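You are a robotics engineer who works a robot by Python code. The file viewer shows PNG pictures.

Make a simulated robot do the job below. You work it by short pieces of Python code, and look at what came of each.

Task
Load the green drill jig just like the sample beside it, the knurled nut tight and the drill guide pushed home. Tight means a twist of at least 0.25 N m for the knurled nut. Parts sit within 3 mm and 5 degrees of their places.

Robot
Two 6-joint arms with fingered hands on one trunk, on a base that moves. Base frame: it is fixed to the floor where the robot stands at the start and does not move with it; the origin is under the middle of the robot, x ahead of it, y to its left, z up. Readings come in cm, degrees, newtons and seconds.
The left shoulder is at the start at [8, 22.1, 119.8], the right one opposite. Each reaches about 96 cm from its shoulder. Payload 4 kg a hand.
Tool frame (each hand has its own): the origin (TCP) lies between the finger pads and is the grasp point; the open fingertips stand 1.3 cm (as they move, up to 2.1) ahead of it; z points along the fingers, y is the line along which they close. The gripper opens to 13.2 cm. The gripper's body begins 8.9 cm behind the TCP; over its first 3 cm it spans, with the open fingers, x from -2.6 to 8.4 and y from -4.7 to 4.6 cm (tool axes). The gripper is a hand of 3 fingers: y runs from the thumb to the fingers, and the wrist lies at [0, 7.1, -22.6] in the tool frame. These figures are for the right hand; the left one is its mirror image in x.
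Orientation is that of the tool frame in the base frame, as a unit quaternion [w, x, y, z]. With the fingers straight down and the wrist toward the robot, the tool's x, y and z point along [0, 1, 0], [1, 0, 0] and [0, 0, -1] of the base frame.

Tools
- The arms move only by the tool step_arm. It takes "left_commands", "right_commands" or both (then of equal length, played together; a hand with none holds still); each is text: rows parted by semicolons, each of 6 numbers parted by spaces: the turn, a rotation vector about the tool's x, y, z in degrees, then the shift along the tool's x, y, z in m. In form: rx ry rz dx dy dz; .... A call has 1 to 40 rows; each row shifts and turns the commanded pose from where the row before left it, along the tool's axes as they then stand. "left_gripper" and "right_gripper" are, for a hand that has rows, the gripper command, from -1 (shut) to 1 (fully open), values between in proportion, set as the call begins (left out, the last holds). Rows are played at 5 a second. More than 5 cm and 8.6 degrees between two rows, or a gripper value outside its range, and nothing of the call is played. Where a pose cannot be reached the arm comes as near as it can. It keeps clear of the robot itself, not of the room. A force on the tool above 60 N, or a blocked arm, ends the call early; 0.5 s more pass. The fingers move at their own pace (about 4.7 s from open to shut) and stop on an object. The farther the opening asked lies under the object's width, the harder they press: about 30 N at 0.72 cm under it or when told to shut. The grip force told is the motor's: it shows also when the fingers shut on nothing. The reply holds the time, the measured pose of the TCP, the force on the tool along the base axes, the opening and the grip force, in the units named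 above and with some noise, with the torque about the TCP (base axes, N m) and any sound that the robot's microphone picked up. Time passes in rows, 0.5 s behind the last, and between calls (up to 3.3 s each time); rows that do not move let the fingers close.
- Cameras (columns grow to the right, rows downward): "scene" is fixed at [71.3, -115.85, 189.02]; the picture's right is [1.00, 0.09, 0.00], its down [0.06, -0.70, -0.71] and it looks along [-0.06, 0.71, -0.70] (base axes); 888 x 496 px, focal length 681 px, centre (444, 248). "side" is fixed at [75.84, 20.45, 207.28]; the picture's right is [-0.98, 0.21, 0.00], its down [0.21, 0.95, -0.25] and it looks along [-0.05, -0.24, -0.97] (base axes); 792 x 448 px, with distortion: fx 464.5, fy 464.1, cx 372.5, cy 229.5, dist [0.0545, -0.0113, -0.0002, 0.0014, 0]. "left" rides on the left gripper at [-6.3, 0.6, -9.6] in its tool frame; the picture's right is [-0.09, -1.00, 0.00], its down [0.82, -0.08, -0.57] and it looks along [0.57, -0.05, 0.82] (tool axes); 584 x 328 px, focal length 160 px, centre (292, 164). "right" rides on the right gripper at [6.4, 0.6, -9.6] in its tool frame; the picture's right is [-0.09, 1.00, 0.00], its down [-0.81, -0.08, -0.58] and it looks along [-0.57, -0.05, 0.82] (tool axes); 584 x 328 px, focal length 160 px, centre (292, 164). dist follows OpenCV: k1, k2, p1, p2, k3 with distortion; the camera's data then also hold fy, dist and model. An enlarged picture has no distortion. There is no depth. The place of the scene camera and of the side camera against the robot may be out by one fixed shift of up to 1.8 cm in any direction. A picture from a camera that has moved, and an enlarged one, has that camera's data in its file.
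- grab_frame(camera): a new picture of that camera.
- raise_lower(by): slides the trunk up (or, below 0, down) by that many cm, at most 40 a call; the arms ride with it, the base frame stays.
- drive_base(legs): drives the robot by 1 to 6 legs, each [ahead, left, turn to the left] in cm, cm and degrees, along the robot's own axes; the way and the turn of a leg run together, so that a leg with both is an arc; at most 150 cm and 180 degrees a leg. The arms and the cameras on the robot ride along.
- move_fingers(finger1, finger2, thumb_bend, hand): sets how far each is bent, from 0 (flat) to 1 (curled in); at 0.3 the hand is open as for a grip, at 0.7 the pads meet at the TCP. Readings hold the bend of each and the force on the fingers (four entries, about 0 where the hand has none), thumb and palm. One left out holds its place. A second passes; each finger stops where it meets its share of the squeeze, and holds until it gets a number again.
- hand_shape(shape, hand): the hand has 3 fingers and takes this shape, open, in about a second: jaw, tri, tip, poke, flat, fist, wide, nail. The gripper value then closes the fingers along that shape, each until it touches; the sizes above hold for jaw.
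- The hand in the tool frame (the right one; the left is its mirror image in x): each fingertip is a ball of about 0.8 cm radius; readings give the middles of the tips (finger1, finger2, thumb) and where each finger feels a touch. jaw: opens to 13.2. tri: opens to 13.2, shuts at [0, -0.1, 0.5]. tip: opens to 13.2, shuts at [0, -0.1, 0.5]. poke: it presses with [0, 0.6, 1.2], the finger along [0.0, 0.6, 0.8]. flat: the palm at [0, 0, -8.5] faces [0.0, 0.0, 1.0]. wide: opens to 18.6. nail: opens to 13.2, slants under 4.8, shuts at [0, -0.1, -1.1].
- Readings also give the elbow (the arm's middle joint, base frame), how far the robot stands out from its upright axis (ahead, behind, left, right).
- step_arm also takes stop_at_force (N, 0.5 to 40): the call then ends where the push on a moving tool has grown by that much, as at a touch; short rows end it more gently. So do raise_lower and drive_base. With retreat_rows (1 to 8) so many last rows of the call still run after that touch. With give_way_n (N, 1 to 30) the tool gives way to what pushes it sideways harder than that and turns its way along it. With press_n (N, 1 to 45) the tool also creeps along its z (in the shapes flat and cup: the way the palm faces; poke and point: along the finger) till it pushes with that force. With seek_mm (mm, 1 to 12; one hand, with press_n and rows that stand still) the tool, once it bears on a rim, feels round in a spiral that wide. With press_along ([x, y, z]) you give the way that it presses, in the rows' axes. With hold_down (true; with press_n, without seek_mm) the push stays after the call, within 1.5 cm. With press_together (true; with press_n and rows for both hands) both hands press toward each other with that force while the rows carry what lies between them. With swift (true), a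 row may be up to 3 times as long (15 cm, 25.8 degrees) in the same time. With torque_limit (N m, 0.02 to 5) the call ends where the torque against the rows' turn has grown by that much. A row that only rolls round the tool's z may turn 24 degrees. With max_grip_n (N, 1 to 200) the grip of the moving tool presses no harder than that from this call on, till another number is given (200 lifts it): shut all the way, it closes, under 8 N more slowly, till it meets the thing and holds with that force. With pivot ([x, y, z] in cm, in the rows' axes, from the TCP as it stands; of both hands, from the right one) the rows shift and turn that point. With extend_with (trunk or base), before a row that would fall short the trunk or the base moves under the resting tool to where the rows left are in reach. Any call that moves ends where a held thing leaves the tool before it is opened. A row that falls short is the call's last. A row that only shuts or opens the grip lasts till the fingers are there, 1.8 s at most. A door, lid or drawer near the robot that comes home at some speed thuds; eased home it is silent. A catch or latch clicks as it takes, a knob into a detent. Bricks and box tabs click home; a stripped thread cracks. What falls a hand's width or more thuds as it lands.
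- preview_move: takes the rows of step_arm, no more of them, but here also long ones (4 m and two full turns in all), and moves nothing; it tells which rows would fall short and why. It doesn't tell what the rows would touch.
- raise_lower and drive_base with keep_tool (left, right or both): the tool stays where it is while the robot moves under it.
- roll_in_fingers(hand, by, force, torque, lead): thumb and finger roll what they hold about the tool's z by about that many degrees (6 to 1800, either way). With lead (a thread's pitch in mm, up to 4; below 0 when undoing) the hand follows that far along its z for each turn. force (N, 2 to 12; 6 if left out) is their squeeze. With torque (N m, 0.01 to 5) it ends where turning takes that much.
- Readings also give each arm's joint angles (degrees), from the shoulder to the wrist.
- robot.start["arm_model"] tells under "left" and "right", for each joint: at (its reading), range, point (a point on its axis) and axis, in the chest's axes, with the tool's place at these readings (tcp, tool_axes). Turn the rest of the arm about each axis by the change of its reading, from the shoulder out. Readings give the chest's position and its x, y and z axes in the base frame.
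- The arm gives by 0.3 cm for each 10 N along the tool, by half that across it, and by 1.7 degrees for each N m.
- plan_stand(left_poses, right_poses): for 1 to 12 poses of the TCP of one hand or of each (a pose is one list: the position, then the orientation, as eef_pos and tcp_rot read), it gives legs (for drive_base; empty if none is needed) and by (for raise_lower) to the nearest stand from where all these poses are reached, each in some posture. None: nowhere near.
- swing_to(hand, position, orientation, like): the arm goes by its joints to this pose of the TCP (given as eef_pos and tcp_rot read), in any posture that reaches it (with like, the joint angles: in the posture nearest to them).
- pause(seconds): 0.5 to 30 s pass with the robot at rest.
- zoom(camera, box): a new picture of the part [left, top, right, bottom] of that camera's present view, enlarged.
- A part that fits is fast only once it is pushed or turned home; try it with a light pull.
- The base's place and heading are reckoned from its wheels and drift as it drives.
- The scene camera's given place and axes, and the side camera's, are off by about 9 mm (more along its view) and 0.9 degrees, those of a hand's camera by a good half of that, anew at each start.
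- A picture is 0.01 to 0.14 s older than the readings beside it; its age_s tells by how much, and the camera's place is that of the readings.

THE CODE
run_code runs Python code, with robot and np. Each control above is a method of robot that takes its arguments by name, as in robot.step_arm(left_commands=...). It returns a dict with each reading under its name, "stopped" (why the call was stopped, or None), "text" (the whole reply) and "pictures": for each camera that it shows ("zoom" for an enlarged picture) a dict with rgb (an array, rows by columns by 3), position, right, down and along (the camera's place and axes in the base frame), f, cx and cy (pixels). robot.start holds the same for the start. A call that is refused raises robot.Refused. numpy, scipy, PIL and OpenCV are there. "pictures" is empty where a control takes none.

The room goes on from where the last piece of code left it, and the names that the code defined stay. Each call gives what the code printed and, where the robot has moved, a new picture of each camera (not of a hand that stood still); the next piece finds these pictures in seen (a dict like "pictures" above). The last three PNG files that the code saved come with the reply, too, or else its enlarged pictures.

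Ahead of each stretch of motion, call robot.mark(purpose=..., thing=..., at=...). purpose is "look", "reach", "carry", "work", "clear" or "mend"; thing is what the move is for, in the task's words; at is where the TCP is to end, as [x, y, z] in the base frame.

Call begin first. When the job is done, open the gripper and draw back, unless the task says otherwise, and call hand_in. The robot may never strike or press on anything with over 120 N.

Request:
begin()

```text
The code runs in /workdir/runs/start0.
time: 0.0
left_eef_pos: [44.57, 59.72, 66.63]
left_tcp_rot: [-0.004, 0.685, 0.685, 0.247]
left_wrist_force: [0.5, 0.8, -0.2]
left_moment: [-0.01, 0.02, 0.01]
left_opening: 13.21
left_finger_force: 0.0
left_shape: jaw
left_bend: [0.3, 0.3, 0.3]
left_finger forces: [0.1, 0.0, 0.0, 0.0, 0.0, 0.0]
left_fingertips: [[-1.17, 7.37, 0.49], [1.16, 7.42, 0.49], [0.01, -7.43, 0.45]]
left_joint angles: [39.6, 13.0, 0.0, 91.6, -28.4, -107.2, -40.4]
left_elbow: [17.35, 29.58, 84.07]
right_eef_pos: [27.09, -20.63, 123.52]
right_tcp_rot: [-0.001, 0.707, 0.707, -0.001]
right_wrist_force: [-0.1, 0.3, 0.5]
right_moment: [0.04, -0.02, -0.02]
right_opening: 13.19
right_finger_force: 0.0
right_shape: jaw
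right_bend: [0.3, 0.3, 0.3]
right_finger forces: [0.1, 0.0, 0.0, 0.1, 0.0, 0.0]
right_fingertips: [[1.22, 7.43, 0.56], [-1.26, 7.47, 0.47], [0.07, -7.52, 0.34]]
right_joint angles: [-3.1, 75.0, 0.0, 130.7, -2.2, 114.5, 1.5]
right_elbow: [45.22, -20.0, 113.77]
trunk travel left (down, up): [-45.0, 39.0]
robot x, y, heading: [-0.07, 0.37, -0.1]
stands out: [53.0, 29.0, 61.7, 29.5]
chest position: [0.32, 0.01, 119.86]
chest axes: [[1.0, 0.0, -0.0025], [0.0, 1.0, -0.0008], [0.0025, 0.0008, 1.0]]
at 0 s; pictures: scene, right, left, side
```

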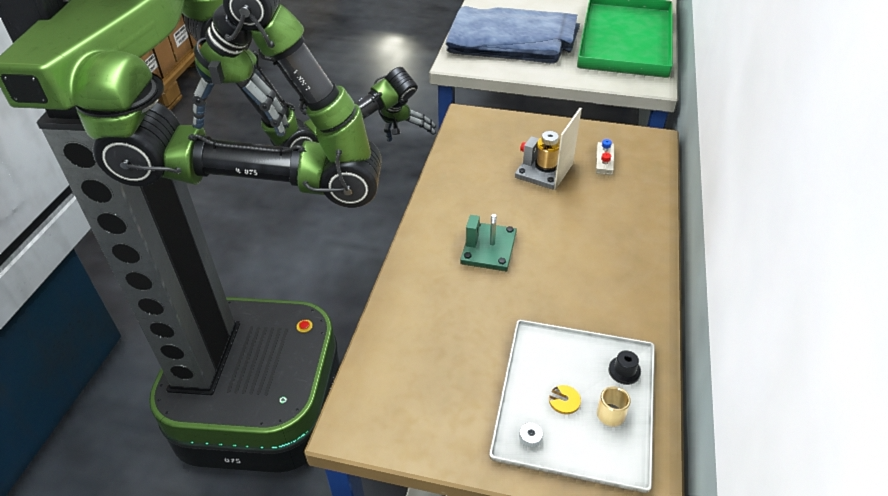

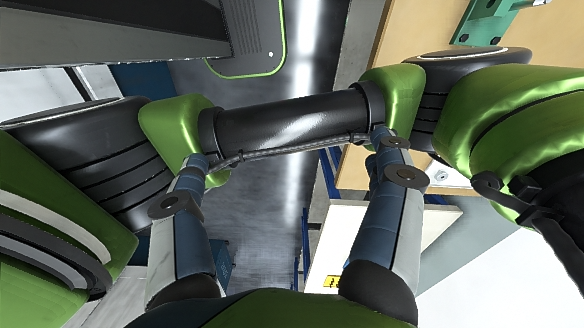

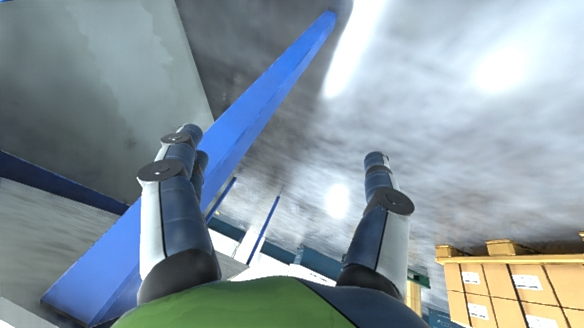

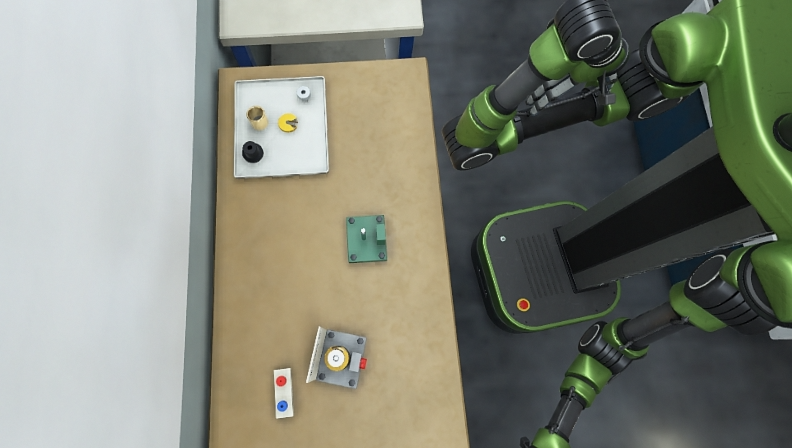

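```python
from PIL import Image
import json
print(robot.start.keys())
for k,v in robot.start['pictures'].items():
    print(k,{a:(b if a!='rgb' else b.shape) for a,b in v.items()})
print(robot.start['arm_model'])
Z={}
def zoom(cam,box,name):
    r=robot.zoom(camera=cam,box=box)
    p=r['pictures']['zoom']
    Z[name]=p
    Image.fromarray(p['rgb']).save(name+'.png')
    print(name,{a:(b if a!='rgb' else b.shape) for a,b in p.items()})
    return p
zoom('scene',[490,100,640,200],'sc_sample')
zoom('scene',[440,195,550,280],'sc_jig')
zoom('scene',[490,330,670,470],'sc_tray')
```

```text
dict_keys(['stopped', 'text', 'time', 'left_eef_pos', 'left_tcp_rot', 'left_wrist_force', 'left_moment', 'left_opening', 'left_finger_force', 'left_shape', 'left_bend', 'left_finger forces', 'left_fingertips', 'left_joint angles', 'left_elbow', 'right_eef_pos', 'right_tcp_rot', 'right_wrist_force', 'right_moment', 'right_opening', 'right_finger_force', 'right_shape', 'right_bend', 'right_finger forces', 'right_fingertips', 'right_joint angles', 'right_elbow', 'trunk travel left (down, up)', 'robot x, y, heading', 'stands out', 'chest position', 'chest axes', 'pictures', 'arm_model'])
scene {'position': array([  71.3 , -115.85,  189.02]), 'right': array([0.9961, 0.0879, 0.    ]), 'down': array([ 0.0616, -0.6987, -0.7128]), 'along': array([-0.0626,  0.71  , -0.7014]), 'f': 681.4, 'cx': 444.0, 'cy': 248.0, 'age_s': 0.042, 'rgb': (496, 888, 3)}
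right {'position': array([ 27.55, -14.3 , 133.2 ]), 'right': array([ 9.957e-01, -9.260e-02,  3.000e-04]), 'down': array([-0.076 , -0.814 ,  0.5758]), 'along': array([-0.053 , -0.5733, -0.8176]), 'f': 159.6, 'cx': 292.0, 'cy': 164.0, 'age_s': 0.037, 'rgb': (328, 584, 3)}
left {'position': array([42.35, 50.54, 73.06]), 'right': array([-0.931 , -0.026 , -0.3641]), 'down': array([-0.3129,  0.5705,  0.7593]), 'along': array([ 0.188 ,  0.8209, -0.5394]), 'f': 159.6, 'cx': 292.0, 'cy': 164.0, 'age_s': 0.034, 'rgb': (328, 584, 3)}
side {'position': array([ 75.84,  20.45, 207.28]), 'right': array([-0.9771,  0.2128,  0.    ]), 'down': array([ 0.206 ,  0.9462, -0.2496]), 'along': array([-0.0531, -0.2439, -0.9683]), 'f': 464.5, 'cx': 372.5, 'cy': 229.5, 'fy': 464.1, 'dist': array([ 0.0545, -0.0113, -0.0002,  0.0014,  0.    ]), 'model': 'radial', 'age_s': 0.052, 'rgb': (448, 792, 3)}
{'left': {'at': [39.65, 12.96, 0.0, 91.62, -28.42, -107.17, -40.39], 'range': [[-107.0, 107.0], [-66.0, 124.0], [0.0, 0.0], [2.0, 147.0], [-164.0, 164.0], [-115.0, 115.0], [-172.0, 172.0]], 'point': [[7.67, 21.98, 10.41], [7.7, 21.99, 0.05], [9.67, 23.61, -10.91], [17.11, 29.74, -35.61], [26.0, 37.11, -36.5], [43.32, 51.47, -30.59], [40.9, 53.59, -36.81]], 'axis': [[-0.0025, -0.0008, 1.0], [0.638, -0.77, 0.001], [0.0, 0.0, 0.0], [0.638, -0.77, 0.001], [-0.7446, -0.6173, -0.2541], [0.6545, -0.6004, -0.4595], [0.3451, -0.3035, 0.8881]], 'slides': [False, False, False, False, False, False, False], 'tcp': [44.3, 59.68, -52.74], 'tool_axes': [[-0.0626, 0.9367, 0.3444], [0.9392, -0.0615, 0.3378], [0.3376, 0.3446, -0.8759]]}, 'right': {'at': [-3.15, 74.97, 0.0, 130.67, -2.22, 114.47, 1.49], 'range': [[-107.0, 107.0], [-66.0, 124.0], [0.0, 0.0], [2.0, 147.0], [-164.0, 164.0], [-115.0, 115.0], [-172.0, 172.0]], 'point':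 [[7.67, -22.18, 10.38], [7.7, -22.18, 0.02], [18.55, -21.58, -2.87], [44.86, -20.13, -5.95], [43.51, -20.21, 5.56], [33.41, -20.78, 26.5], [28.93, -20.78, 21.12]], 'axis': [[0.0025, 0.0008, -1.0], [0.0549, -0.9985, -0.0006], [0.0, 0.0, 0.0], [0.0549, -0.9985, -0.0006], [-0.4344, -0.0244, 0.9004], [0.02, -0.9996, -0.0175], [-0.6397, 0.0006, -0.7687]], 'slides': [False, False, False, False, False, False, False], 'tcp': [26.43, -20.76, 3.91], 'tool_axes': [[0.0, 1.0, 0.0008], [1.0, 0.0, 0.0041], [0.0041, 0.0008, -1.0]]}}
sc_sample {'position': array([  71.3 , -115.85,  189.02]), 'right': array([0.9961, 0.0879, 0.    ]), 'down': array([ 0.0616, -0.6987, -0.7128]), 'along': array([-0.0626,  0.71  , -0.7014]), 'f': 3379.6, 'cx': -156.2, 'cy': 734.1, 'age_s': 0.042, 'rgb': (496, 888, 3)}
sc_jig {'position': array([  71.3 , -115.85,  189.02]), 'right': array([0.9961, 0.0879, 0.    ]), 'down': array([ 0.0616, -0.6987, -0.7128]), 'along': array([-0.0626,  0.71  , -0.7014]), 'f': 3976.0, 'cx': 146.4, 'cy': 309.3, 'age_s': 0.042, 'rgb': (496, 888, 3)}
sc_tray {'position': array([  71.3 , -115.85,  189.02]), 'right': array([0.9961, 0.0879, 0.    ]), 'down': array([ 0.0616, -0.6987, -0.7128]), 'along': array([-0.0626,  0.71  , -0.7014]), 'f': 2414.0, 'cx': -37.8, 'cy': -290.5, 'age_s': 0.042, 'rgb': (496, 888, 3)}
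at 0 s; pictures: sc_sample.png, sc_jig.png, sc_tray.png
```

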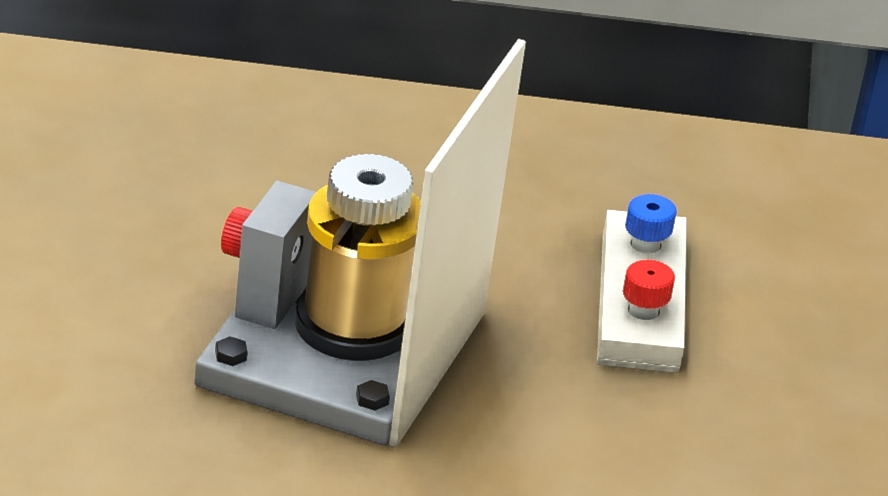

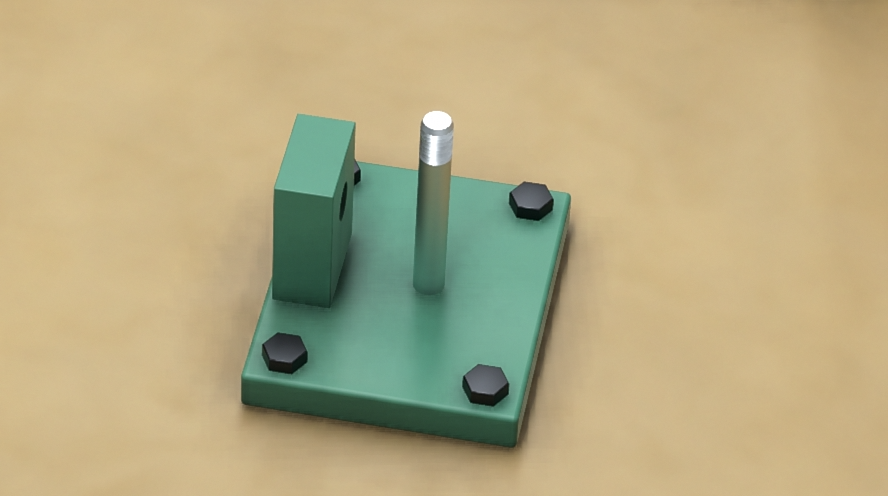

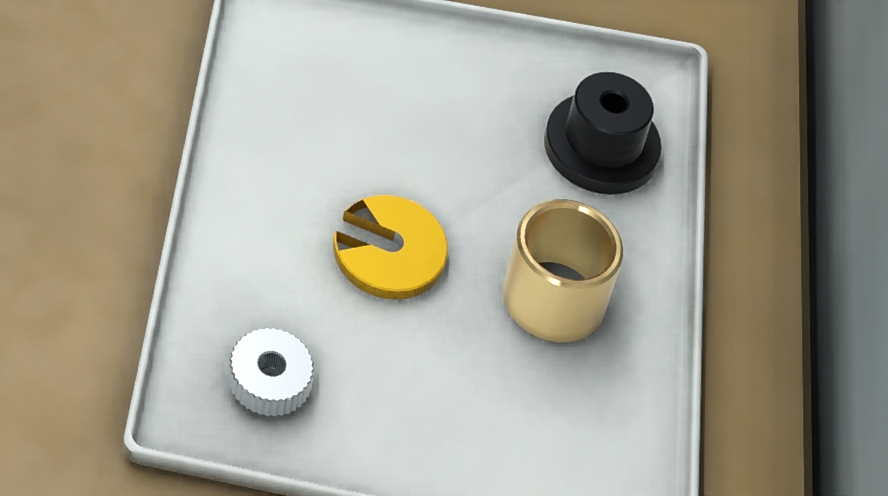

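```python
zoom('side',[265,315,395,425],'sd_sample')
zoom('side',[325,200,410,275],'sd_jig')
zoom('side',[225,70,335,180],'sd_tray')
```

```text
sd_sample {'position': array([ 75.84,  20.45, 207.28]), 'right': array([-0.9771,  0.2128,  0.    ]), 'down': array([ 0.206 ,  0.9462, -0.2496]), 'along': array([-0.0531, -0.2439, -0.9683]), 'f': 1911.7, 'cx': 570.3, 'cy': -350.8, 'age_s': 0.052, 'rgb': (447, 792, 3)}
sd_jig {'position': array([ 75.84,  20.45, 207.28]), 'right': array([-0.9771,  0.2128,  0.    ]), 'down': array([ 0.206 ,  0.9462, -0.2496]), 'along': array([-0.0531, -0.2439, -0.9683]), 'f': 2767.8, 'cx': 425.8, 'cy': 175.8, 'age_s': 0.052, 'rgb': (447, 792, 3)}
sd_tray {'position': array([ 75.84,  20.45, 207.28]), 'right': array([-0.9771,  0.2128,  0.    ]), 'down': array([ 0.206 ,  0.9462, -0.2496]), 'along': array([-0.0531, -0.2439, -0.9683]), 'f': 1898.9, 'cx': 772.3, 'cy': 648.3, 'age_s': 0.052, 'rgb': (447, 792, 3)}
at 0 s; pictures: sd_sample.png, sd_jig.png, sd_tray.png
```

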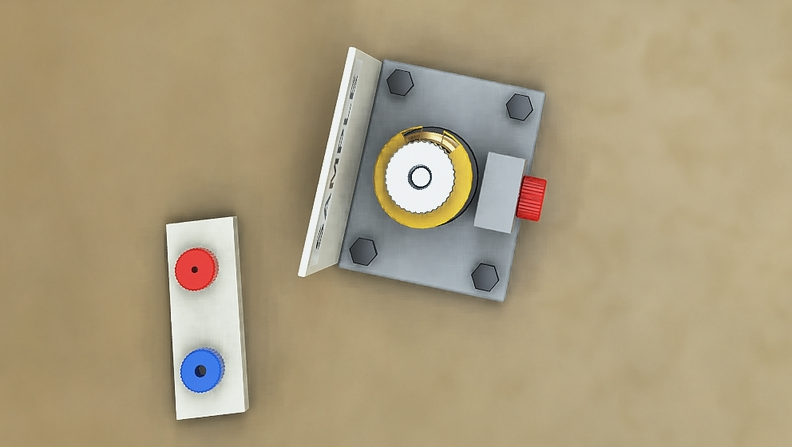

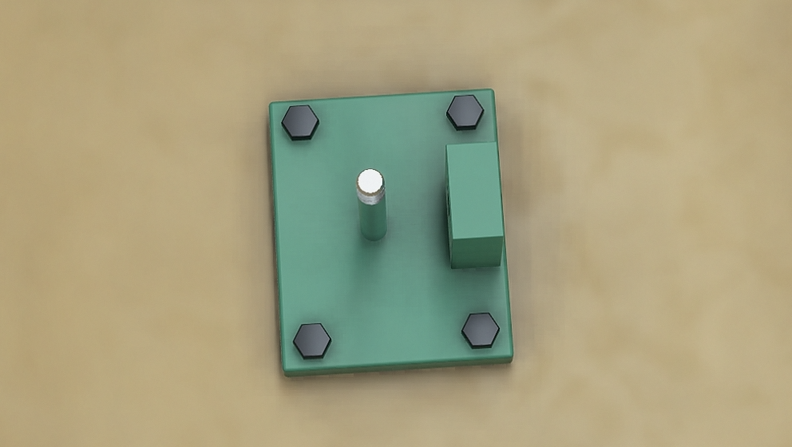

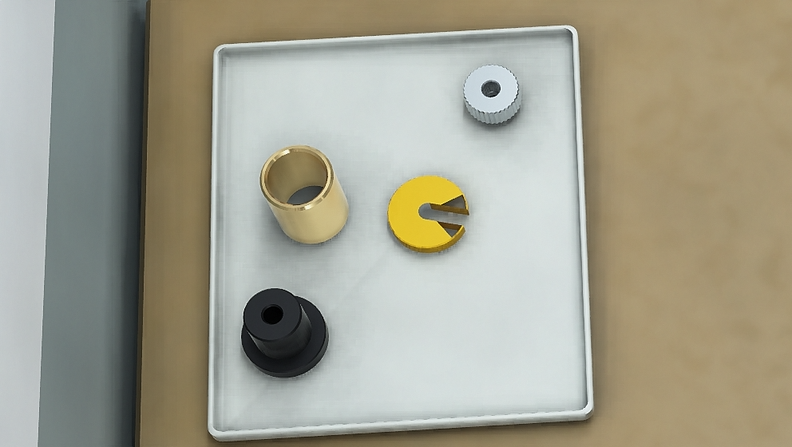

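```python
zoom('scene',[505,120,590,195],'sc_sample2')
zoom('side',[305,325,375,395],'sd_sample2')
zoom('scene',[580,130,630,180],'sc_rack')
```

```text
sc_sample2 {'position': array([  71.3 , -115.85,  189.02]), 'right': array([0.9961, 0.0879, 0.    ]), 'down': array([ 0.0616, -0.6987, -0.7128]), 'along': array([-0.0626,  0.71  , -0.7014]), 'f': 4506.2, 'cx': -240.5, 'cy': 846.5, 'age_s': 0.042, 'rgb': (496, 888, 3)}
sd_sample2 {'position': array([ 75.84,  20.45, 207.28]), 'right': array([-0.9771,  0.2128,  0.    ]), 'down': array([ 0.206 ,  0.9462, -0.2496]), 'along': array([-0.0531, -0.2439, -0.9683]), 'f': 2999.3, 'cx': 605.5, 'cy': -615.7, 'age_s': 0.052, 'rgb': (447, 792, 3)}
sc_rack {'position': array([  71.3 , -115.85,  189.02]), 'right': array([0.9961, 0.0879, 0.    ]), 'down': array([ 0.0616, -0.6987, -0.7128]), 'along': array([-0.0626,  0.71  , -0.7014]), 'f': 6759.2, 'cx': -1153.1, 'cy': 1170.6, 'age_s': 0.042, 'rgb': (496, 888, 3)}
at 0 s; pictures: sc_sample2.png, sd_sample2.png, sc_rack.png
```

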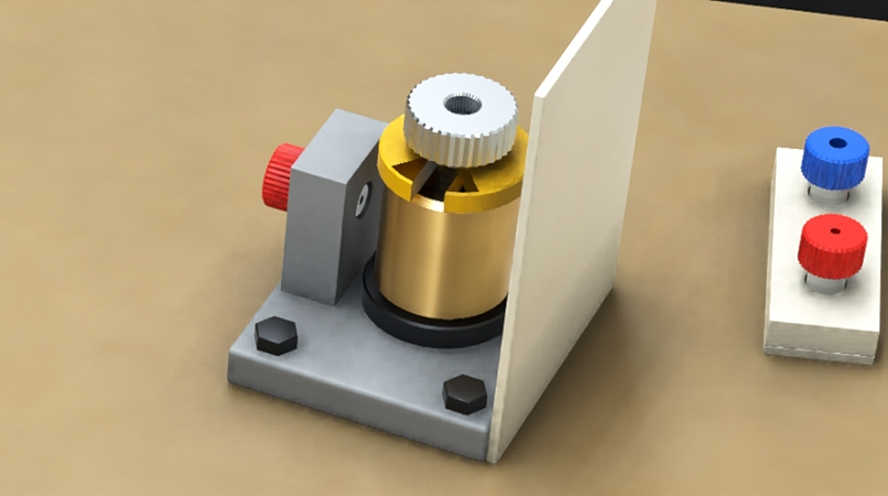

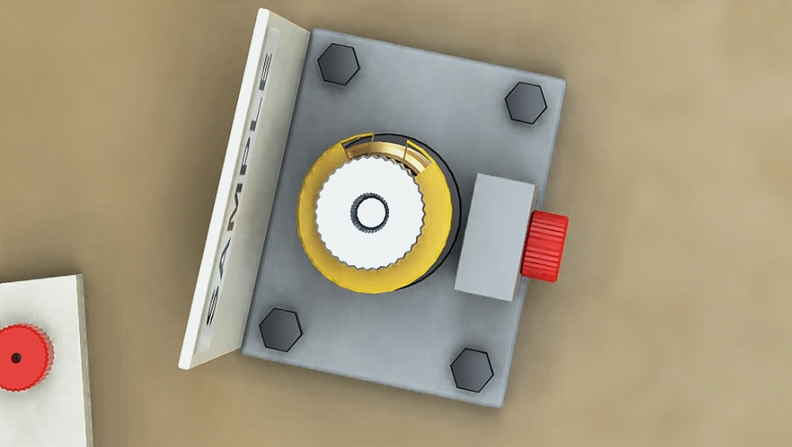

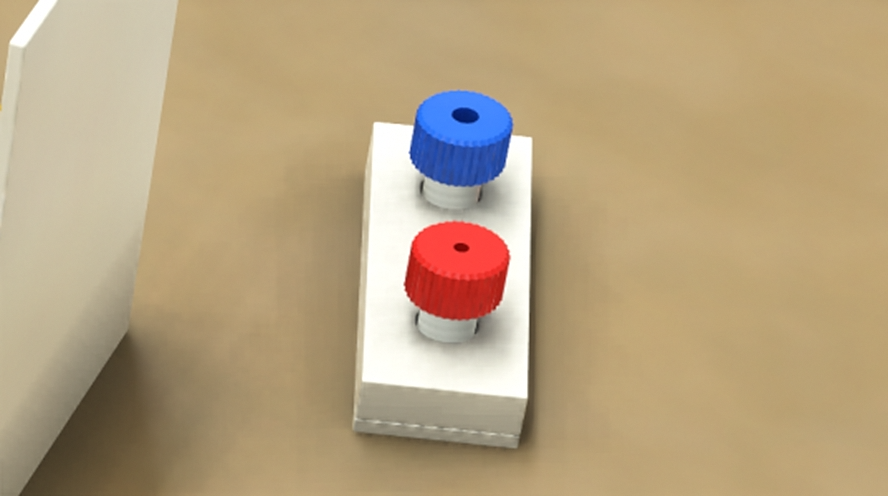

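```python
np.set_printoptions(precision=2,suppress=True,linewidth=150)
def ray(p,u,v):
    d=np.array(p['along'])+np.array(p['right'])*(u-p['cx'])/p['f']+np.array(p['down'])*(v-p['cy'])/p['f']
    return np.array(p['position'],float),d/np.linalg.norm(d)
def tri(*obs):
    A=np.zeros((3,3));b=np.zeros(3);R=[]
    for p,u,v in obs:
        o,d=ray(p,u,v);M=np.eye(3)-np.outer(d,d);A+=M;b+=M@o;R.append((o,M))
    x=np.linalg.solve(A,b)
    return x,[round(float(np.linalg.norm(M@(x-o))),2) for o,M in R]
def onz(p,u,v,z):
    o,d=ray(p,u,v);return o+d*(z-o[2])/d[2]
def proj(p,X):
    d=np.array(X,float)-np.array(p['position'])
    z=d@np.array(p['along'])
    return np.stack([p['cx']+p['f']*(d@np.array(p['right']))/z,p['cy']+p['f']*(d@np.array(p['down']))/z],-1)
pts={
'stud':('sc_jig',437,120,'sd_jig',370,180),
'b--':('sc_jig',284,347,'sd_jig',465,110),
'b+-':('sc_jig',486,379,'sd_jig',300,120),
'b++':('sc_jig',531,195,'sd_jig',311,339),
'k--':('sc_jig',275,189,'sd_jig',496,142),
'k+-':('sc_jig',333,196,'sd_jig',447,145),
'k++':('sc_jig',355,123,'sd_jig',452,238),
'k-+':('sc_jig',297,114,'sd_jig',502,236),
'p--':('sc_jig',242,375,'sd_jig',494,89),
'p+-':('sc_jig',518,418,'sd_jig',269,102),
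'p++':('sc_jig',571,194,'sd_jig',284,369),
'nut':('sc_tray',272,363,'sd_tray',491,88),
'loc':('sc_tray',614,102,'sd_tray',272,314),
'bush':('sc_tray',570,242,'sd_tray',297,178),
'wash':('sc_tray',391,242,'sd_tray',428,212),
'tray--':('sc_tray',128,445,'sd_tray',575,29),
'tray++':('sc_tray',705,47,'sd_tray',211,436),
'red':('sc_rack',461,247,'sd_sample',194.5,269.5),
'blue':('sc_rack',465,115,'sd_sample',200.5,371),
'rack--':('sc_rack',362,381,'sd_sample',234,216),
'rack+-':('sc_rack',527,398,'sd_sample',166,224),
's_nut':('sc_sample2',462,103,'sd_sample2',370,212),
's_b--':('sc_sample2',276,330,'sd_sample2',526,103),
's_b+-':('sc_sample2',465,389,'sd_sample2',338,64),
's_k--':('sc_sample2',292,172,'sd_sample2',535,184),
's_k+-':('sc_sample2',346,185,'sd_sample2',477,173),
's_k-+':('sc_sample2',337,109,'sd_sample2',513,301),
'sign':('sc_sample2',541,95,'sd_sample2',263,9),
}
P0={}
for k,(a,u,v,b,u2,v2) in pts.items():
    x,e=tri((Z[a],u,v),(Z[b],u2,v2));P0[k]=x;print(k,x,e)
```

```text
stud [72.15 -8.54 93.49] [0.19, 0.19]
b-- [ 67.03 -12.81  85.75] [0.26, 0.26]
b+- [ 74.46 -13.93  85.86] [0.24, 0.24]
b++ [75.97 -3.89 85.81] [0.18, 0.18]
k-- [66.39 -9.74 90.76] [0.25, 0.25]
k+- [ 68.51 -10.04  90.86] [0.25, 0.25]
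k++ [69.15 -5.94 90.8 ] [0.21, 0.21]
k-+ [66.99 -5.58 90.75] [0.19, 0.19]
p-- [ 65.51 -13.7   85.06] [0.31, 0.31]
p+- [ 75.68 -15.23  85.28] [0.25, 0.25]
p++ [77.48 -2.95 85.12] [0.23, 0.23]
nut [ 80.37 -54.66  86.18] [0.35, 0.35]
loc [ 97.68 -39.57  88.45] [0.23, 0.23]
bush [ 94.42 -48.76  89.33] [0.3, 0.3]
wash [ 86.46 -46.66  85.05] [0.33, 0.33]
tray-- [ 73.67 -58.83  84.94] [0.42, 0.42]
tray++ [103.71 -33.11  85.31] [0.27, 0.27]
red [99.31 22.88 87.63] [0.0, 0.0]
blue [99.9  28.58 87.58] [0.02, 0.02]
rack-- [96.98 20.35 85.24] [0.08, 0.08]
rack+- [101.05  19.93  85.32] [0.02, 0.02]
s_nut [84.67 20.5  94.14] [0.05, 0.05]
s_b-- [78.6  17.74 85.56] [0.13, 0.13]
s_b+- [85.51 14.7  85.68] [0.09, 0.09]
s_k-- [78.77 20.83 90.49] [0.13, 0.13]
s_k+- [80.77 19.97 90.65] [0.09, 0.09]
s_k-+ [80.43 24.77 90.62] [0.12, 0.12]
sign [86.55 12.96 99.88] [0.04, 0.04]
at 0 s; pictures: none, as the robot has not moved
```

```python
zoom('scene',[535,345,655,428],'sc_t2')
zoom('side',[230,100,320,170],'sd_t2')
zoom('scene',[490,380,610,460],'sc_t3')
for uv in [(307,455),(452,103),(677,130),(681,490)]:
    print(onz(robot.start['pictures']['scene'],*uv,83.7))
for uv in [(475,240),(495,325),(481,215),(620,300)]:
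    print(onz(robot.start['pictures']['side'],*uv,20))
```

```text
sc_t2 {'position': array([  71.3 , -115.85,  189.02]), 'right': array([1.  , 0.09, 0.  ]), 'down': array([ 0.06, -0.7 , -0.71]), 'along': array([-0.06,  0.71, -0.7 ]), 'f': 4071.8, 'cx': -458.4, 'cy': -579.7, 'age_s': 0.042, 'rgb': (496, 888, 3)}
sd_t2 {'position': array([ 75.84,  20.45, 207.28]), 'right': array([-0.98,  0.21,  0.  ]), 'down': array([ 0.21,  0.95, -0.25]), 'along': array([-0.05, -0.24, -0.97]), 'f': 2974.7, 'cx': 1017.4, 'cy': 826.2, 'age_s': 0.052, 'rgb': (447, 792, 3)}
sc_t3 {'position': array([  71.3 , -115.85,  189.02]), 'right': array([1.  , 0.09, 0.  ]), 'down': array([ 0.06, -0.7 , -0.71]), 'along': array([-0.06,  0.71, -0.7 ]), 'f': 4224.5, 'cx': -213.2, 'cy': -818.4, 'age_s': 0.042, 'rgb': (496, 888, 3)}
[ 43.29 -60.77  83.7 ]
[59.04 48.86 83.7 ]
[120.02  41.06  83.7 ]
[105.03 -61.52  83.7 ]
[ 25.06 -13.31  20.  ]
[26.54 21.69 20.  ]
[ 19.73 -23.17  20.  ]
[-25.13  22.89  20.  ]
at 0 s; pictures: sc_t2.png, sd_t2.png, sc_t3.png
```

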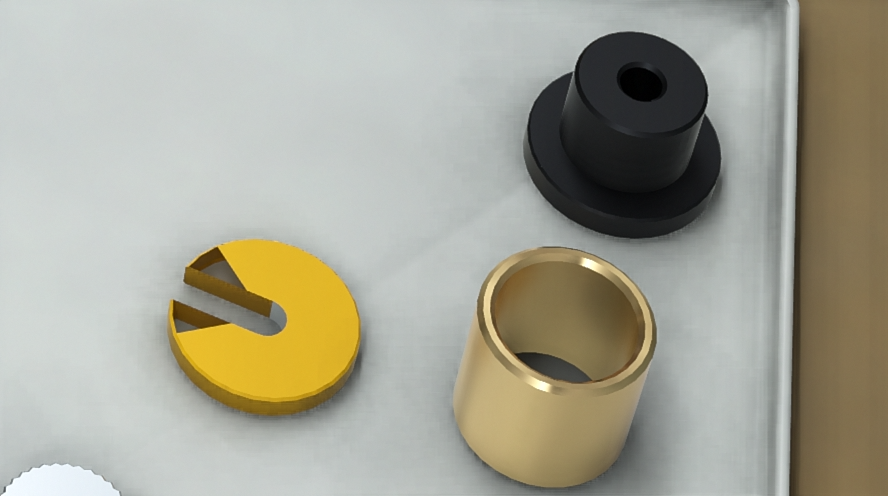

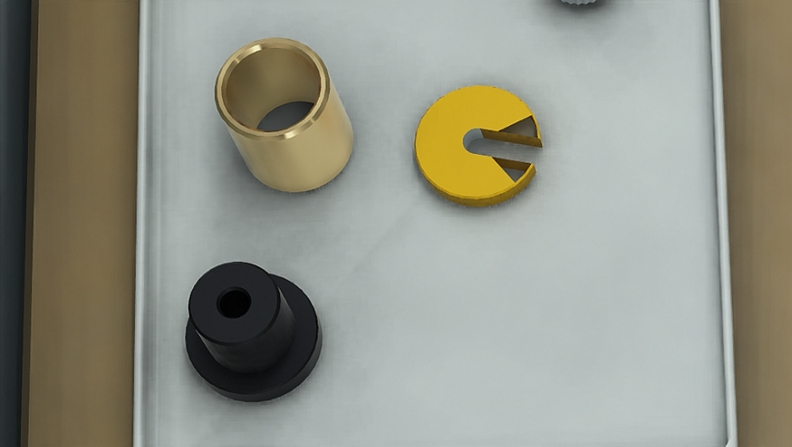

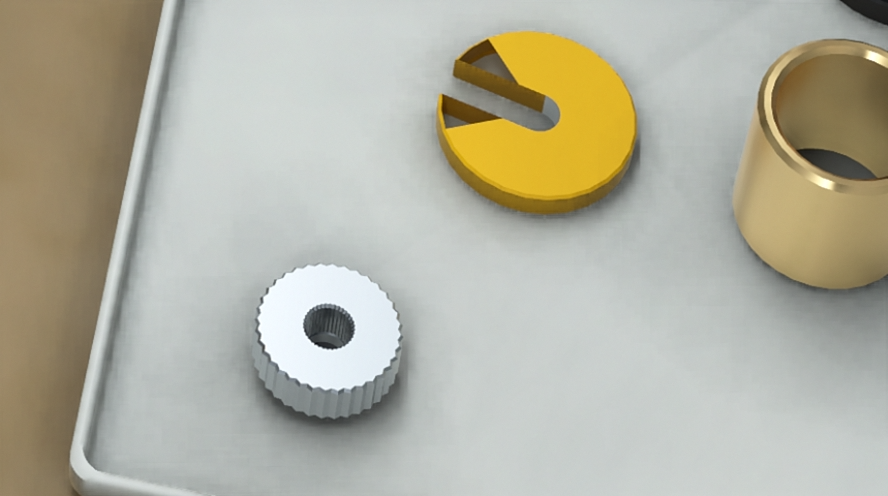

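```python
import cv2
from scipy.optimize import least_squares
from scipy.spatial.transform import Rotation as Rot
def circ(c,r,n=(0,0,1),N=90):
    n=np.array(n,float);n/=np.linalg.norm(n)
    a=np.cross(n,[1,0,0] if abs(n[0])<.9 else [0,1,0]);a/=np.linalg.norm(a);b=np.cross(n,a)
    t=np.linspace(0,2*np.pi,N)
    return np.array(c,float)+r*(np.outer(np.cos(t),a)+np.outer(np.sin(t),b))
def overlay(p,curves,name,scale=1,col=(255,0,255)):
    im=cv2.resize(p['rgb'],None,fx=scale,fy=scale,interpolation=cv2.INTER_CUBIC).copy()
    for C in curves:
        uv=proj(p,np.atleast_2d(C))*scale
        for q in uv:
            if abs(q[0])<1e4 and abs(q[1])<1e4: cv2.circle(im,(int(round(q[0]-.5)),int(round(q[1]-.5))),1 if len(uv)>1 else 3,col,-1)
    Image.fromarray(im).save(name+'.png')
def fitc(p,uvs,z):
    Q=np.array([onz(p,u,v,z) for u,v in uvs])[:,:2]
    f=lambda x:np.linalg.norm(Q-x[:2],axis=1)-x[2]
    s=least_squares(f,[*Q.mean(0),1]);return s.x,np.abs(s.fun).max()
def fitz(p,uvs,c,r=None,z0=85):
    def f(x):
        Q=np.array([onz(p,u,v,x[0]) for u,v in uvs])[:,:2]
        return np.linalg.norm(Q-np.array(c[:2]),axis=1)-(x[1] if r is None else r)
    s=least_squares(f,[z0,2]);return s.x
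p=Z['sc_t2']
a=fitc(p,[(573,78),(632,32),(708,92),(650,137),(595,42),(690,55)],88.4);print('boss',a)
print('flange top',fitz(p,[(524,142),(545,92),(721,155),(635,221),(560,198),(700,198)],a[0]))
print('boss bottom',fitz(p,[(635,192),(590,178)],a[0],a[0][2]))
print('flange bottom',fitz(p,[(635,238),(580,226)],a[0],3.0))
print('hole',fitc(p,[(617,80),(640,62),(667,84),(644,101)],88.45),fitc(p,[(621,82),(640,67),(662,85),(643,101)],88.35))
b=fitc(p,[(477,310),(555,247),(657,330),(575,395),(500,265),(635,277)],89.25);print('bush',b)
print('bush in',fitc(p,[(495,312),(558,261),(639,328),(572,381)],89.2))
print('bush bottom',fitz(p,[(555,487),(500,474)],b[0],b[0][2]))
w=fitc(p,[(255,239),(360,325),(275,402),(178,340),(330,265),(215,385)],85.0);print('wash',w)
print('wash bottom',fitz(p,[(275,416),(220,402)],w[0],w[0][2]))
print('slot',[onz(p,u,v,85.0) for u,v in [(185,266),(273,302),(173,299),(260,334),(287,320)]])
p=Z['sc_t3']
n=fitc(p,[(256,328),(328,264),(403,328),(331,391)],86.2);print('nut',n,fitc(p,[(303,327),(329,304),(355,327),(329,349)],86.2))
print('nut bottom',fitz(p,[(331,418)],n[0],n[0][2]))
p=Z['sc_jig']
print('stud',fitc(p,[(420,125),(453,125),(437,112),(437,136)],93.4), fitz(p,[(429,294)],onz(p,437,120,93.49),0.6))
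p=Z['sc_rack']
g=fitc(p,[(411,246),(458,222),(509,254),(463,277)],87.63);print('guide',g,fitz(p,[(458,319)],g[0],g[0][2]+.05),fitc(p,[(418,322),(477,327),(449,342),(428,336)],85.28))
```

```text
boss (array([ 97.94, -39.57,   1.97]), np.float64(0.06444270924970841))
flange top [85.3  2.9]
boss bottom [85.62  2.  ]
flange bottom [84.66  2.  ]
hole (array([ 97.96, -39.5 ,   0.74]), np.float64(0.010130941973834795)) (array([ 97.96, -39.52,   0.62]), np.float64(0.010949825273500968))
bush (array([ 94.8 , -48.72,   2.51]), np.float64(0.08709738271365586))
bush in (array([ 94.76, -48.72,   2.01]), np.float64(0.012557449838127344))
bush bottom [84.38  2.  ]
wash (array([ 86.82, -46.63,   2.83]), np.float64(0.0510369694979933))
wash bottom [84.25  2.  ]
slot [array([ 84.48, -44.98,  85.  ]), array([ 87.06, -46.02,  85.  ]), array([ 84.09, -46.17,  85.  ]), array([ 86.63, -47.17,  85.  ]), array([ 87.45, -46.61,  85.  ])]
nut (array([ 80.73, -54.72,   1.97]), np.float64(0.03251824238051815)) (array([ 80.72, -54.71,   0.7 ]), np.float64(0.01042586579704563))
nut bottom [84.84  2.  ]
stud (array([72.33, -8.66,  0.62]), np.float64(0.027974569566509788)) [85.31  2.  ]
guide (array([99.27, 22.78,  1.17]), np.float64(0.03197273944412826)) [84.67  2.  ] (array([99.35, 22.82,  0.73]), np.float64(0.007960034319105747))
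at 0 s; pictures: none, as the robot has not moved
```

```python
AM=robot.start['arm_model']
def fk(hand,q,full=False):
    m=AM[hand];R=np.eye(3);t=np.zeros(3);pts=[]
    for i in range(7):
        ax=np.array(m['axis'][i]);pt=np.array(m['point'][i])
        pts.append(R@pt+t)
        if np.linalg.norm(ax)<.5: continue
        Ri=Rot.from_rotvec(ax/np.linalg.norm(ax)*np.radians(q[i]-m['at'][i])).as_matrix()
        t=R@(pt-Ri@pt)+t;R=R@Ri
    T=R@np.array(m['tcp'])+t;Rt=R@Rot.from_matrix(np.array(m['tool_axes']).T).as_matrix()
    return (T,Rt,pts) if full else (T,Rt)
IDX=[0,1,3,4,5,6]
def ik(hand,pos,Rt,chest=(0.32,0,119.86),yaw=0,q0=None,tries=12):
    m=AM[hand];Rc=Rot.from_euler('z',yaw,degrees=True).as_matrix()
    p=Rc.T@(np.array(pos)-np.array(chest));Rd=Rc.T@Rt
    lo=np.array([m['range'][i][0] for i in IDX]);hi=np.array([m['range'][i][1] for i in IDX])
    def f(x):
        q=np.zeros(7);q[IDX]=x;T,R=fk(hand,q)
        return np.r_[T-p,20*Rot.from_matrix(R@Rd.T).as_rotvec()]
    sols=[];rng=np.random.default_rng(0)
    starts=[np.clip(np.array(q0)[IDX],lo+.1,hi-.1)] if q0 is not None else [np.array([0,50,60,a,b,c],float) for a,b,c in [(0,-60,120),(0,-60,-120),(120,60,0),(-120,60,0),(0,60,0),(90,-60,0),(-90,-60,0),(0,60,140),(0,60,-140)]]
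    for x0 in starts:
        s=least_squares(f,x0,bounds=(lo,hi),max_nfev=40)
        if s.cost<.005:
            q=np.zeros(7);q[IDX]=s.x
            if not any(np.abs(q-o).max()<3 for o in sols): sols.append(q)
    return sols
def Rdown(ydeg):
    # fingers straight down, tool y along the base direction ydeg
    y=np.array([np.cos(np.radians(ydeg)),np.sin(np.radians(ydeg)),0]);z=np.array([0,0,-1.])
    return np.stack([np.cross(y,z),y,z],1)
def quat(R):
    x,y,z,w=Rot.from_matrix(R).as_quat();return [float(w),float(x),float(y),float(z)]
def Rq(q): return Rot.from_quat([q[1],q[2],q[3],q[0]]).as_matrix()
import time;t0=time.time()
for ch in [(18,0,135)]:
  for nm,pos in [('loc',(97.9,-39.5,87)),('nut',(80.5,-54.7,86)),('jig',(72.2,-8.5,95))]:
    for yd in range(0,360,30):
        s=ik('right',pos,Rdown(yd),ch)
        print(ch,nm,yd,[q.round(0).tolist() for q in s])
print(time.time()-t0)
```

```text
(18, 0, 135) loc 0 []
(18, 0, 135) loc 30 []
(18, 0, 135) loc 60 []
(18, 0, 135) loc 90 []
(18, 0, 135) loc 120 []
(18, 0, 135) loc 150 [[12.0, 63.0, 0.0, 12.0, -19.0, -39.0, -151.0], [12.0, 63.0, 0.0, 12.0, 161.0, 39.0, 29.0]]
(18, 0, 135) loc 180 [[15.0, 61.0, 0.0, 17.0, 15.0, -40.0, 157.0], [15.0, 66.0, 0.0, 7.0, -163.0, 35.0, -25.0], [15.0, 66.0, 0.0, 7.0, 17.0, -35.0, 155.0]]
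(18, 0, 135) loc 210 []
(18, 0, 135) loc 240 []
(18, 0, 135) loc 270 []
(18, 0, 135) loc 300 []
(18, 0, 135) loc 330 []
(18, 0, 135) nut 0 []
(18, 0, 135) nut 30 []
(18, 0, 135) nut 60 [[24.0, 46.0, 0.0, 44.0, 140.0, 94.0, 94.0], [24.0, 46.0, 0.0, 44.0, -40.0, -94.0, -86.0]]
(18, 0, 135) nut 90 [[25.0, 38.0, 0.0, 60.0, -36.0, -80.0, -114.0], [25.0, 38.0, 0.0, 60.0, 144.0, 80.0, 66.0]]
(18, 0, 135) nut 120 [[27.0, 32.0, 0.0, 69.0, -22.0, -68.0, -145.0], [27.0, 32.0, 0.0, 69.0, 158.0, 68.0, 35.0]]
(18, 0, 135) nut 150 []
(18, 0, 135) nut 180 [[34.0, 33.0, 0.0, 69.0, 23.0, -68.0, 143.0], [34.0, 33.0, 0.0, 69.0, -157.0, 68.0, -37.0]]
(18, 0, 135) nut 210 [[37.0, 38.0, 0.0, 59.0, 37.0, -81.0, 113.0], [37.0, 38.0, 0.0, 59.0, -143.0, 81.0, -67.0]]
(18, 0, 135) nut 240 [[37.0, 47.0, 0.0, 43.0, 40.0, -95.0, 85.0], [37.0, 47.0, 0.0, 43.0, -140.0, 95.0, -95.0]]
(18, 0, 135) nut 270 []
(18, 0, 135) nut 300 []
(18, 0, 135) nut 330 []
(18, 0, 135) jig 0 []
(18, 0, 135) jig 30 []
(18, 0, 135) jig 60 []
(18, 0, 135) jig 90 []
(18, 0, 135) jig 120 [[-25.0, 21.0, 0.0, 103.0, -44.0, -113.0, -117.0], [-25.0, 21.0, 0.0, 103.0, 136.0, 113.0, 63.0]]
(18, 0, 135) jig 150 [[-23.0, 16.0, 0.0, 110.0, -31.0, -99.0, -140.0], [-23.0, 16.0, 0.0, 110.0, 149.0, 99.0, 40.0]]
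(18, 0, 135) jig 180 [[-19.0, 13.0, 0.0, 115.0, -12.0, -90.0, -165.0]]
(18, 0, 135) jig 210 [[-14.0, 13.0, 0.0, 115.0, 10.0, -89.0, 168.0]]
(18, 0, 135) jig 240 [[-10.0, 16.0, 0.0, 111.0, 30.0, -98.0, 142.0], [-10.0, 16.0, 0.0, 111.0, -150.0, 98.0, -38.0]]
(18, 0, 135) jig 270 [[-8.0, 20.0, 0.0, 104.0, 43.0, -111.0, 119.0], [-8.0, 20.0, 0.0, 104.0, -137.0, 111.0, -61.0]]
(18, 0, 135) jig 300 []
(18, 0, 135) jig 330 []
8.549217224121094
at 0 s; pictures: none, as the robot has not moved
```

```python
zoom('scene',[340,50,480,150],'sc_lh')
zoom('scene',[170,0,330,140],'sc_rh')
for uv in [(432,72),(465,0),(678,100)]:
    print(onz(robot.start['pictures']['scene'],*uv,83.7),onz(robot.start['pictures']['scene'],*uv,90))
# hole in block
def onplane(p,u,v,pt,n):
    o,d=ray(p,u,v);n=np.array(n);return o+d*((np.array(pt)-o)@n)/(d@n)
ja=np.radians(-8.5);jx=np.array([np.cos(ja),np.sin(ja),0]);jy=np.array([-np.sin(ja),np.cos(ja),0])
print(onplane(Z['sc_jig'],343,200,P0['stud'],jy))
sa=np.radians(-23.7);sx=np.array([np.cos(sa),np.sin(sa),0]);sy=np.array([-np.sin(sa),np.cos(sa),0])
print(onplane(Z['sc_sample2'],363,200,P0['s_nut'],sy))
p=Z['sd_sample2']
print([onz(p,u,v,92) for u,v in [(374,134),(371,152),(408,140),(404,160),(374,213)]])
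ch=(26.3,0,143)
for nm,pos,yds in [('loc',(97.9,-39.5,87),(120,135,150)),('bush',(94.6,-48.7,88),(120,135,150)),('wash',(86.6,-46.6,85.5),(60,70,80,90)),('nut',(80.5,-54.7,86),(90,120,135)),('jig',(72.2,-8.5,95),(120,150,170,180,190))]:
    for yd in yds:
        print(nm,yd,[q.round(0).tolist() for q in ik('right',pos,Rdown(yd),ch)])
for yd in (90,120,150,210,240):
    print('guide',yd,[q.round(0).tolist() for q in ik('left',(99.3,22.9,87.5),Rdown(yd),ch)])
Rins=np.stack([[0,0,-1],jy,jx],1)
print('ins',[q.round(0).tolist() for q in ik('left',(65,-7.5,88.5),Rins,ch)])
```

```text
sc_lh {'position': array([  71.3 , -115.85,  189.02]), 'right': array([1.  , 0.09, 0.  ]), 'down': array([ 0.06, -0.7 , -0.71]), 'along': array([-0.06,  0.71, -0.7 ]), 'f': 3379.6, 'cx': 612.6, 'cy': 982.1, 'age_s': 0.042, 'rgb': (496, 888, 3)}
sc_rh {'position': array([  71.3 , -115.85,  189.02]), 'right': array([1.  , 0.09, 0.  ]), 'down': array([ 0.06, -0.7 , -0.71]), 'along': array([-0.06,  0.71, -0.7 ]), 'f': 2414.0, 'cx': 1131.3, 'cy': 878.6, 'age_s': 0.042, 'rgb': (496, 888, 3)}
[51.74 65.13 83.7 ] [52.91 54.31 90.  ]
[ 58.36 114.58  83.7 ] [ 59.13 100.8   90.  ]
[122.57  56.02  83.7 ] [119.51  45.74  90.  ]
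[69.09 -8.08 88.86]
[81.68 21.81 88.68]
[array([84.1 , 17.79, 92.  ]), array([84.33, 18.4 , 92.  ]), array([82.9 , 18.27, 92.  ]), array([83.19, 18.95, 92.  ]), array([84.65, 20.57, 92.  ])]
loc 120 [[11.0, 42.0, 0.0, 40.0, -35.0, -59.0, -119.0], [11.0, 42.0, 0.0, 40.0, 145.0, 59.0, 61.0]]
loc 135 [[12.0, 39.0, 0.0, 47.0, -26.0, -53.0, -137.0], [12.0, 39.0, 0.0, 47.0, 154.0, 53.0, 43.0]]
loc 150 [[13.0, 37.0, 0.0, 50.0, -14.0, -49.0, -158.0]]
bush 120 [[20.0, 39.0, 0.0, 47.0, -30.0, -58.0, -130.0], [20.0, 39.0, 0.0, 47.0, 150.0, 58.0, 50.0]]
bush 135 [[21.0, 37.0, 0.0, 52.0, -19.0, -52.0, -149.0], [21.0, 37.0, 0.0, 52.0, 161.0, 52.0, 31.0]]
bush 150 [[23.0, 36.0, 0.0, 54.0, -6.0, -50.0, -171.0]]
wash 60 [[18.0, 36.0, 0.0, 48.0, 141.0, 93.0, 103.0], [18.0, 36.0, 0.0, 48.0, -39.0, -93.0, -77.0]]
wash 70 [[18.0, 33.0, 0.0, 53.0, 140.0, 89.0, 94.0], [18.0, 33.0, 0.0, 53.0, -40.0, -89.0, -86.0]]
wash 80 [[18.0, 31.0, 0.0, 58.0, 140.0, 84.0, 85.0], [18.0, 31.0, 0.0, 58.0, -40.0, -84.0, -95.0]]
wash 90 [[18.0, 28.0, 0.0, 62.0, -39.0, -78.0, -104.0], [18.0, 28.0, 0.0, 62.0, 141.0, 78.0, 76.0]]
nut 90 [[29.0, 24.0, 0.0, 70.0, -36.0, -75.0, -115.0], [29.0, 24.0, 0.0, 70.0, 144.0, 75.0, 65.0]]
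nut 120 [[32.0, 19.0, 0.0, 76.0, -21.0, -61.0, -147.0], [32.0, 19.0, 0.0, 76.0, 159.0, 61.0, 33.0]]
nut 135 [[34.0, 18.0, 0.0, 78.0, -9.0, -57.0, -167.0]]
jig 120 [[-30.0, 6.0, 0.0, 110.0, -43.0, -109.0, -107.0], [-30.0, 6.0, 0.0, 110.0, 137.0, 109.0, 73.0]]
jig 150 [[-28.0, 0.0, 0.0, 116.0, -33.0, -92.0, -131.0], [-28.0, 0.0, 0.0, 116.0, 147.0, 92.0, 49.0]]
jig 170 [[-26.0, -2.0, 0.0, 119.0, -22.0, -83.0, -149.0], [-26.0, -2.0, 0.0, 119.0, 158.0, 83.0, 31.0]]
jig 180 [[-24.0, -3.0, 0.0, 120.0, -15.0, -80.0, -159.0]]
jig 190 [[-22.0, -4.0, 0.0, 121.0, -8.0, -78.0, -169.0]]
guide 90 []
guide 120 [[6.0, 44.0, 0.0, 37.0, 39.0, -68.0, 103.0], [6.0, 44.0, 0.0, 37.0, -141.0, 69.0, -77.0]]
guide 150 [[4.0, 36.0, 0.0, 51.0, 26.0, -56.0, 137.0], [4.0, 36.0, 0.0, 51.0, -154.0, 56.0, -43.0]]
guide 210 [[-3.0, 36.0, 0.0, 52.0, -25.0, -55.0, -139.0], [-3.0, 36.0, 0.0, 52.0, 155.0, 55.0, 41.0]]
guide 240 [[-5.0, 44.0, 0.0, 38.0, -39.0, -68.0, -105.0], [-5.0, 44.0, 0.0, 38.0, 141.0, 68.0, 75.0]]
ins [[-63.0, -18.0, 0.0, 83.0, 33.0, 29.0, 61.0], [-63.0, -18.0, 0.0, 83.0, -147.0, -29.0, -119.0]]
at 0 s; pictures: sc_lh.png, sc_rh.png
```

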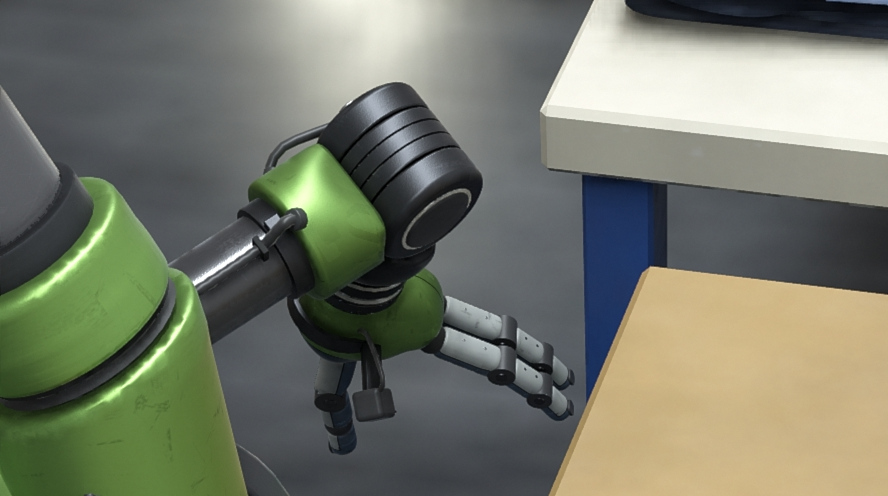

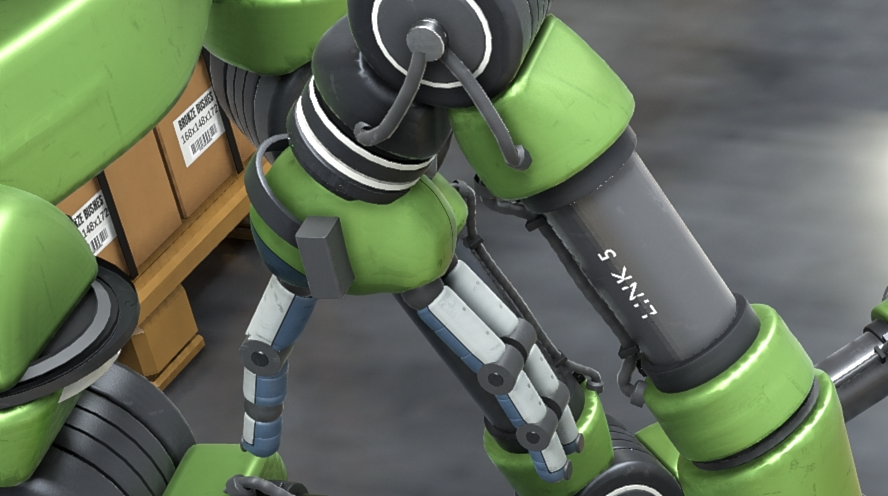

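```python
pl=robot.start['pictures']['left']
print('leg foot',onz(pl,329,15,0))
ps=robot.start['pictures']['scene']
for z in (70,75,80): print(onz(ps,432,72,z))
ch0=np.array([0.32,0,143])
def sim(hand,q0,q1,ch,n=11):
    for s in np.linspace(0,1,n):
        q=np.array(q0)*(1-s)+np.array(q1)*s;T,R,pts=fk(hand,q,True)
        print(round(s,1),'tcp',(T+ch).round(0),'elb',(pts[3]+ch).round(0),'wr',(pts[5]+ch).round(0))
ql=robot.start['left_joint angles'];qr=robot.start['right_joint angles']
s=ik('left',(60,30,116),Rdown(160),ch0);print(s)
for q in s: sim('left',ql,q,ch0)
s=ik('right',(97.9,-39.5,100),Rdown(150),(26.3,0,143));print(s)
for q in s: sim('right',qr,q,np.array((26.3,0,143)))
print(robot.plan_stand(right_poses=[[97.9,-39.5,87]+quat(Rdown(150)),[72.2,-8.5,95]+quat(Rdown(180)),[86.6,-46.6,85.5]+quat(Rdown(70))],left_poses=[[99.3,22.9,87.5]+quat(Rdown(150)),[65,-7.5,88.8]+quat(Rins)])['text'])
```

```text
leg foot [56.84 66.01  0.  ]
[49.2  88.68 70.  ]
[50.13 80.08 75.  ]
[51.06 71.49 80.  ]
[array([  12.96,   31.98,    0.  ,  111.41,   21.48, -107.18,  160.24]), array([  12.96,   31.96,    0.  ,  111.42, -158.52,  107.19,  -19.77])]
0.0 tcp [45. 60. 90.] elb [ 17.  30. 107.] wr [ 44.  51. 112.]
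0.1 tcp [49. 61. 94.] elb [ 19.  30. 108.] wr [ 46.  50. 115.]
0.2 tcp [52. 61. 98.] elb [ 20.  30. 108.] wr [ 47.  49. 118.]
0.3 tcp [ 54.  60. 102.] elb [ 21.  30. 109.] wr [ 49.  47. 121.]
0.4 tcp [ 56.  59. 105.] elb [ 23.  30. 109.] wr [ 50.  45. 123.]
0.5 tcp [ 57.  56. 107.] elb [ 24.  30. 110.] wr [ 51.  43. 126.]
0.6 tcp [ 58.  53. 109.] elb [ 25.  30. 111.] wr [ 52.  41. 129.]
0.7 tcp [ 58.  48. 110.] elb [ 27.  29. 111.] wr [ 53.  39. 131.]
0.8 tcp [ 59.  43. 112.] elb [ 28.  29. 112.] wr [ 53.  37. 134.]
0.9 tcp [ 60.  37. 113.] elb [ 29.  28. 113.] wr [ 53.  35. 136.]
1.0 tcp [ 60.  30. 116.] elb [ 31.  27. 113.] wr [ 53.  32. 139.]
0.0 tcp [45. 60. 90.] elb [ 17.  30. 107.] wr [ 44.  51. 112.]
0.1 tcp [51. 67. 99.] elb [ 19.  30. 108.] wr [ 46.  50. 115.]
0.2 tcp [ 58.  69. 111.] elb [ 20.  30. 108.] wr [ 47.  49. 118.]
0.3 tcp [ 65.  65. 123.] elb [ 21.  30. 109.] wr [ 49.  47. 121.]
0.4 tcp [ 70.  56. 131.] elb [ 23.  30. 109.] wr [ 50.  45. 123.]
0.5 tcp [ 73.  46. 134.] elb [ 24.  30. 110.] wr [ 51.  43. 126.]
0.6 tcp [ 75.  36. 133.] elb [ 25.  30. 111.] wr [ 52.  41. 129.]
0.7 tcp [ 75.  30. 128.] elb [ 27.  29. 111.] wr [ 53.  39. 131.]
0.8 tcp [ 72.  28. 122.] elb [ 28.  29. 112.] wr [ 53.  37. 134.]
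0.9 tcp [ 67.  28. 118.] elb [ 29.  28. 113.] wr [ 53.  35. 136.]
1.0 tcp [ 60.  30. 116.] elb [ 31.  27. 113.] wr [ 53.  32. 139.]
[array([  13.43,   37.14,    0.  ,   70.94,  -11.32,  -69.77, -163.26])]
0.0 tcp [ 53. -21. 147.] elb [ 71. -20. 137.] wr [ 60. -21. 170.]
0.1 tcp [ 48. -18. 152.] elb [ 71. -21. 135.] wr [ 65. -21. 169.]
0.2 tcp [ 48. -16. 161.] elb [ 70. -22. 132.] wr [ 70. -22. 167.]
0.3 tcp [ 55. -14. 171.] elb [ 69. -23. 130.] wr [ 75. -24. 164.]
0.4 tcp [ 68. -14. 177.] elb [ 68. -24. 128.] wr [ 80. -25. 160.]
0.5 tcp [ 85. -17. 177.] elb [ 67. -25. 125.] wr [ 84. -27. 155.]
0.6 tcp [101. -21. 168.] elb [ 66. -26. 123.] wr [ 87. -29. 150.]
0.7 tcp [112. -27. 152.] elb [ 64. -27. 121.] wr [ 90. -31. 144.]
0.8 tcp [115. -32. 132.] elb [ 63. -27. 119.] wr [ 92. -32. 137.]
0.9 tcp [109. -37. 114.] elb [ 61. -28. 117.] wr [ 92. -34. 130.]
1.0 tcp [ 98. -39. 100.] elb [ 59. -28. 115.] wr [ 92. -36. 123.]
legs: [[22.5, -7.5, 0.0], [0.0, 0.0, -15.0]]
by: 0.0
at 0 s; pictures: scene, side
```

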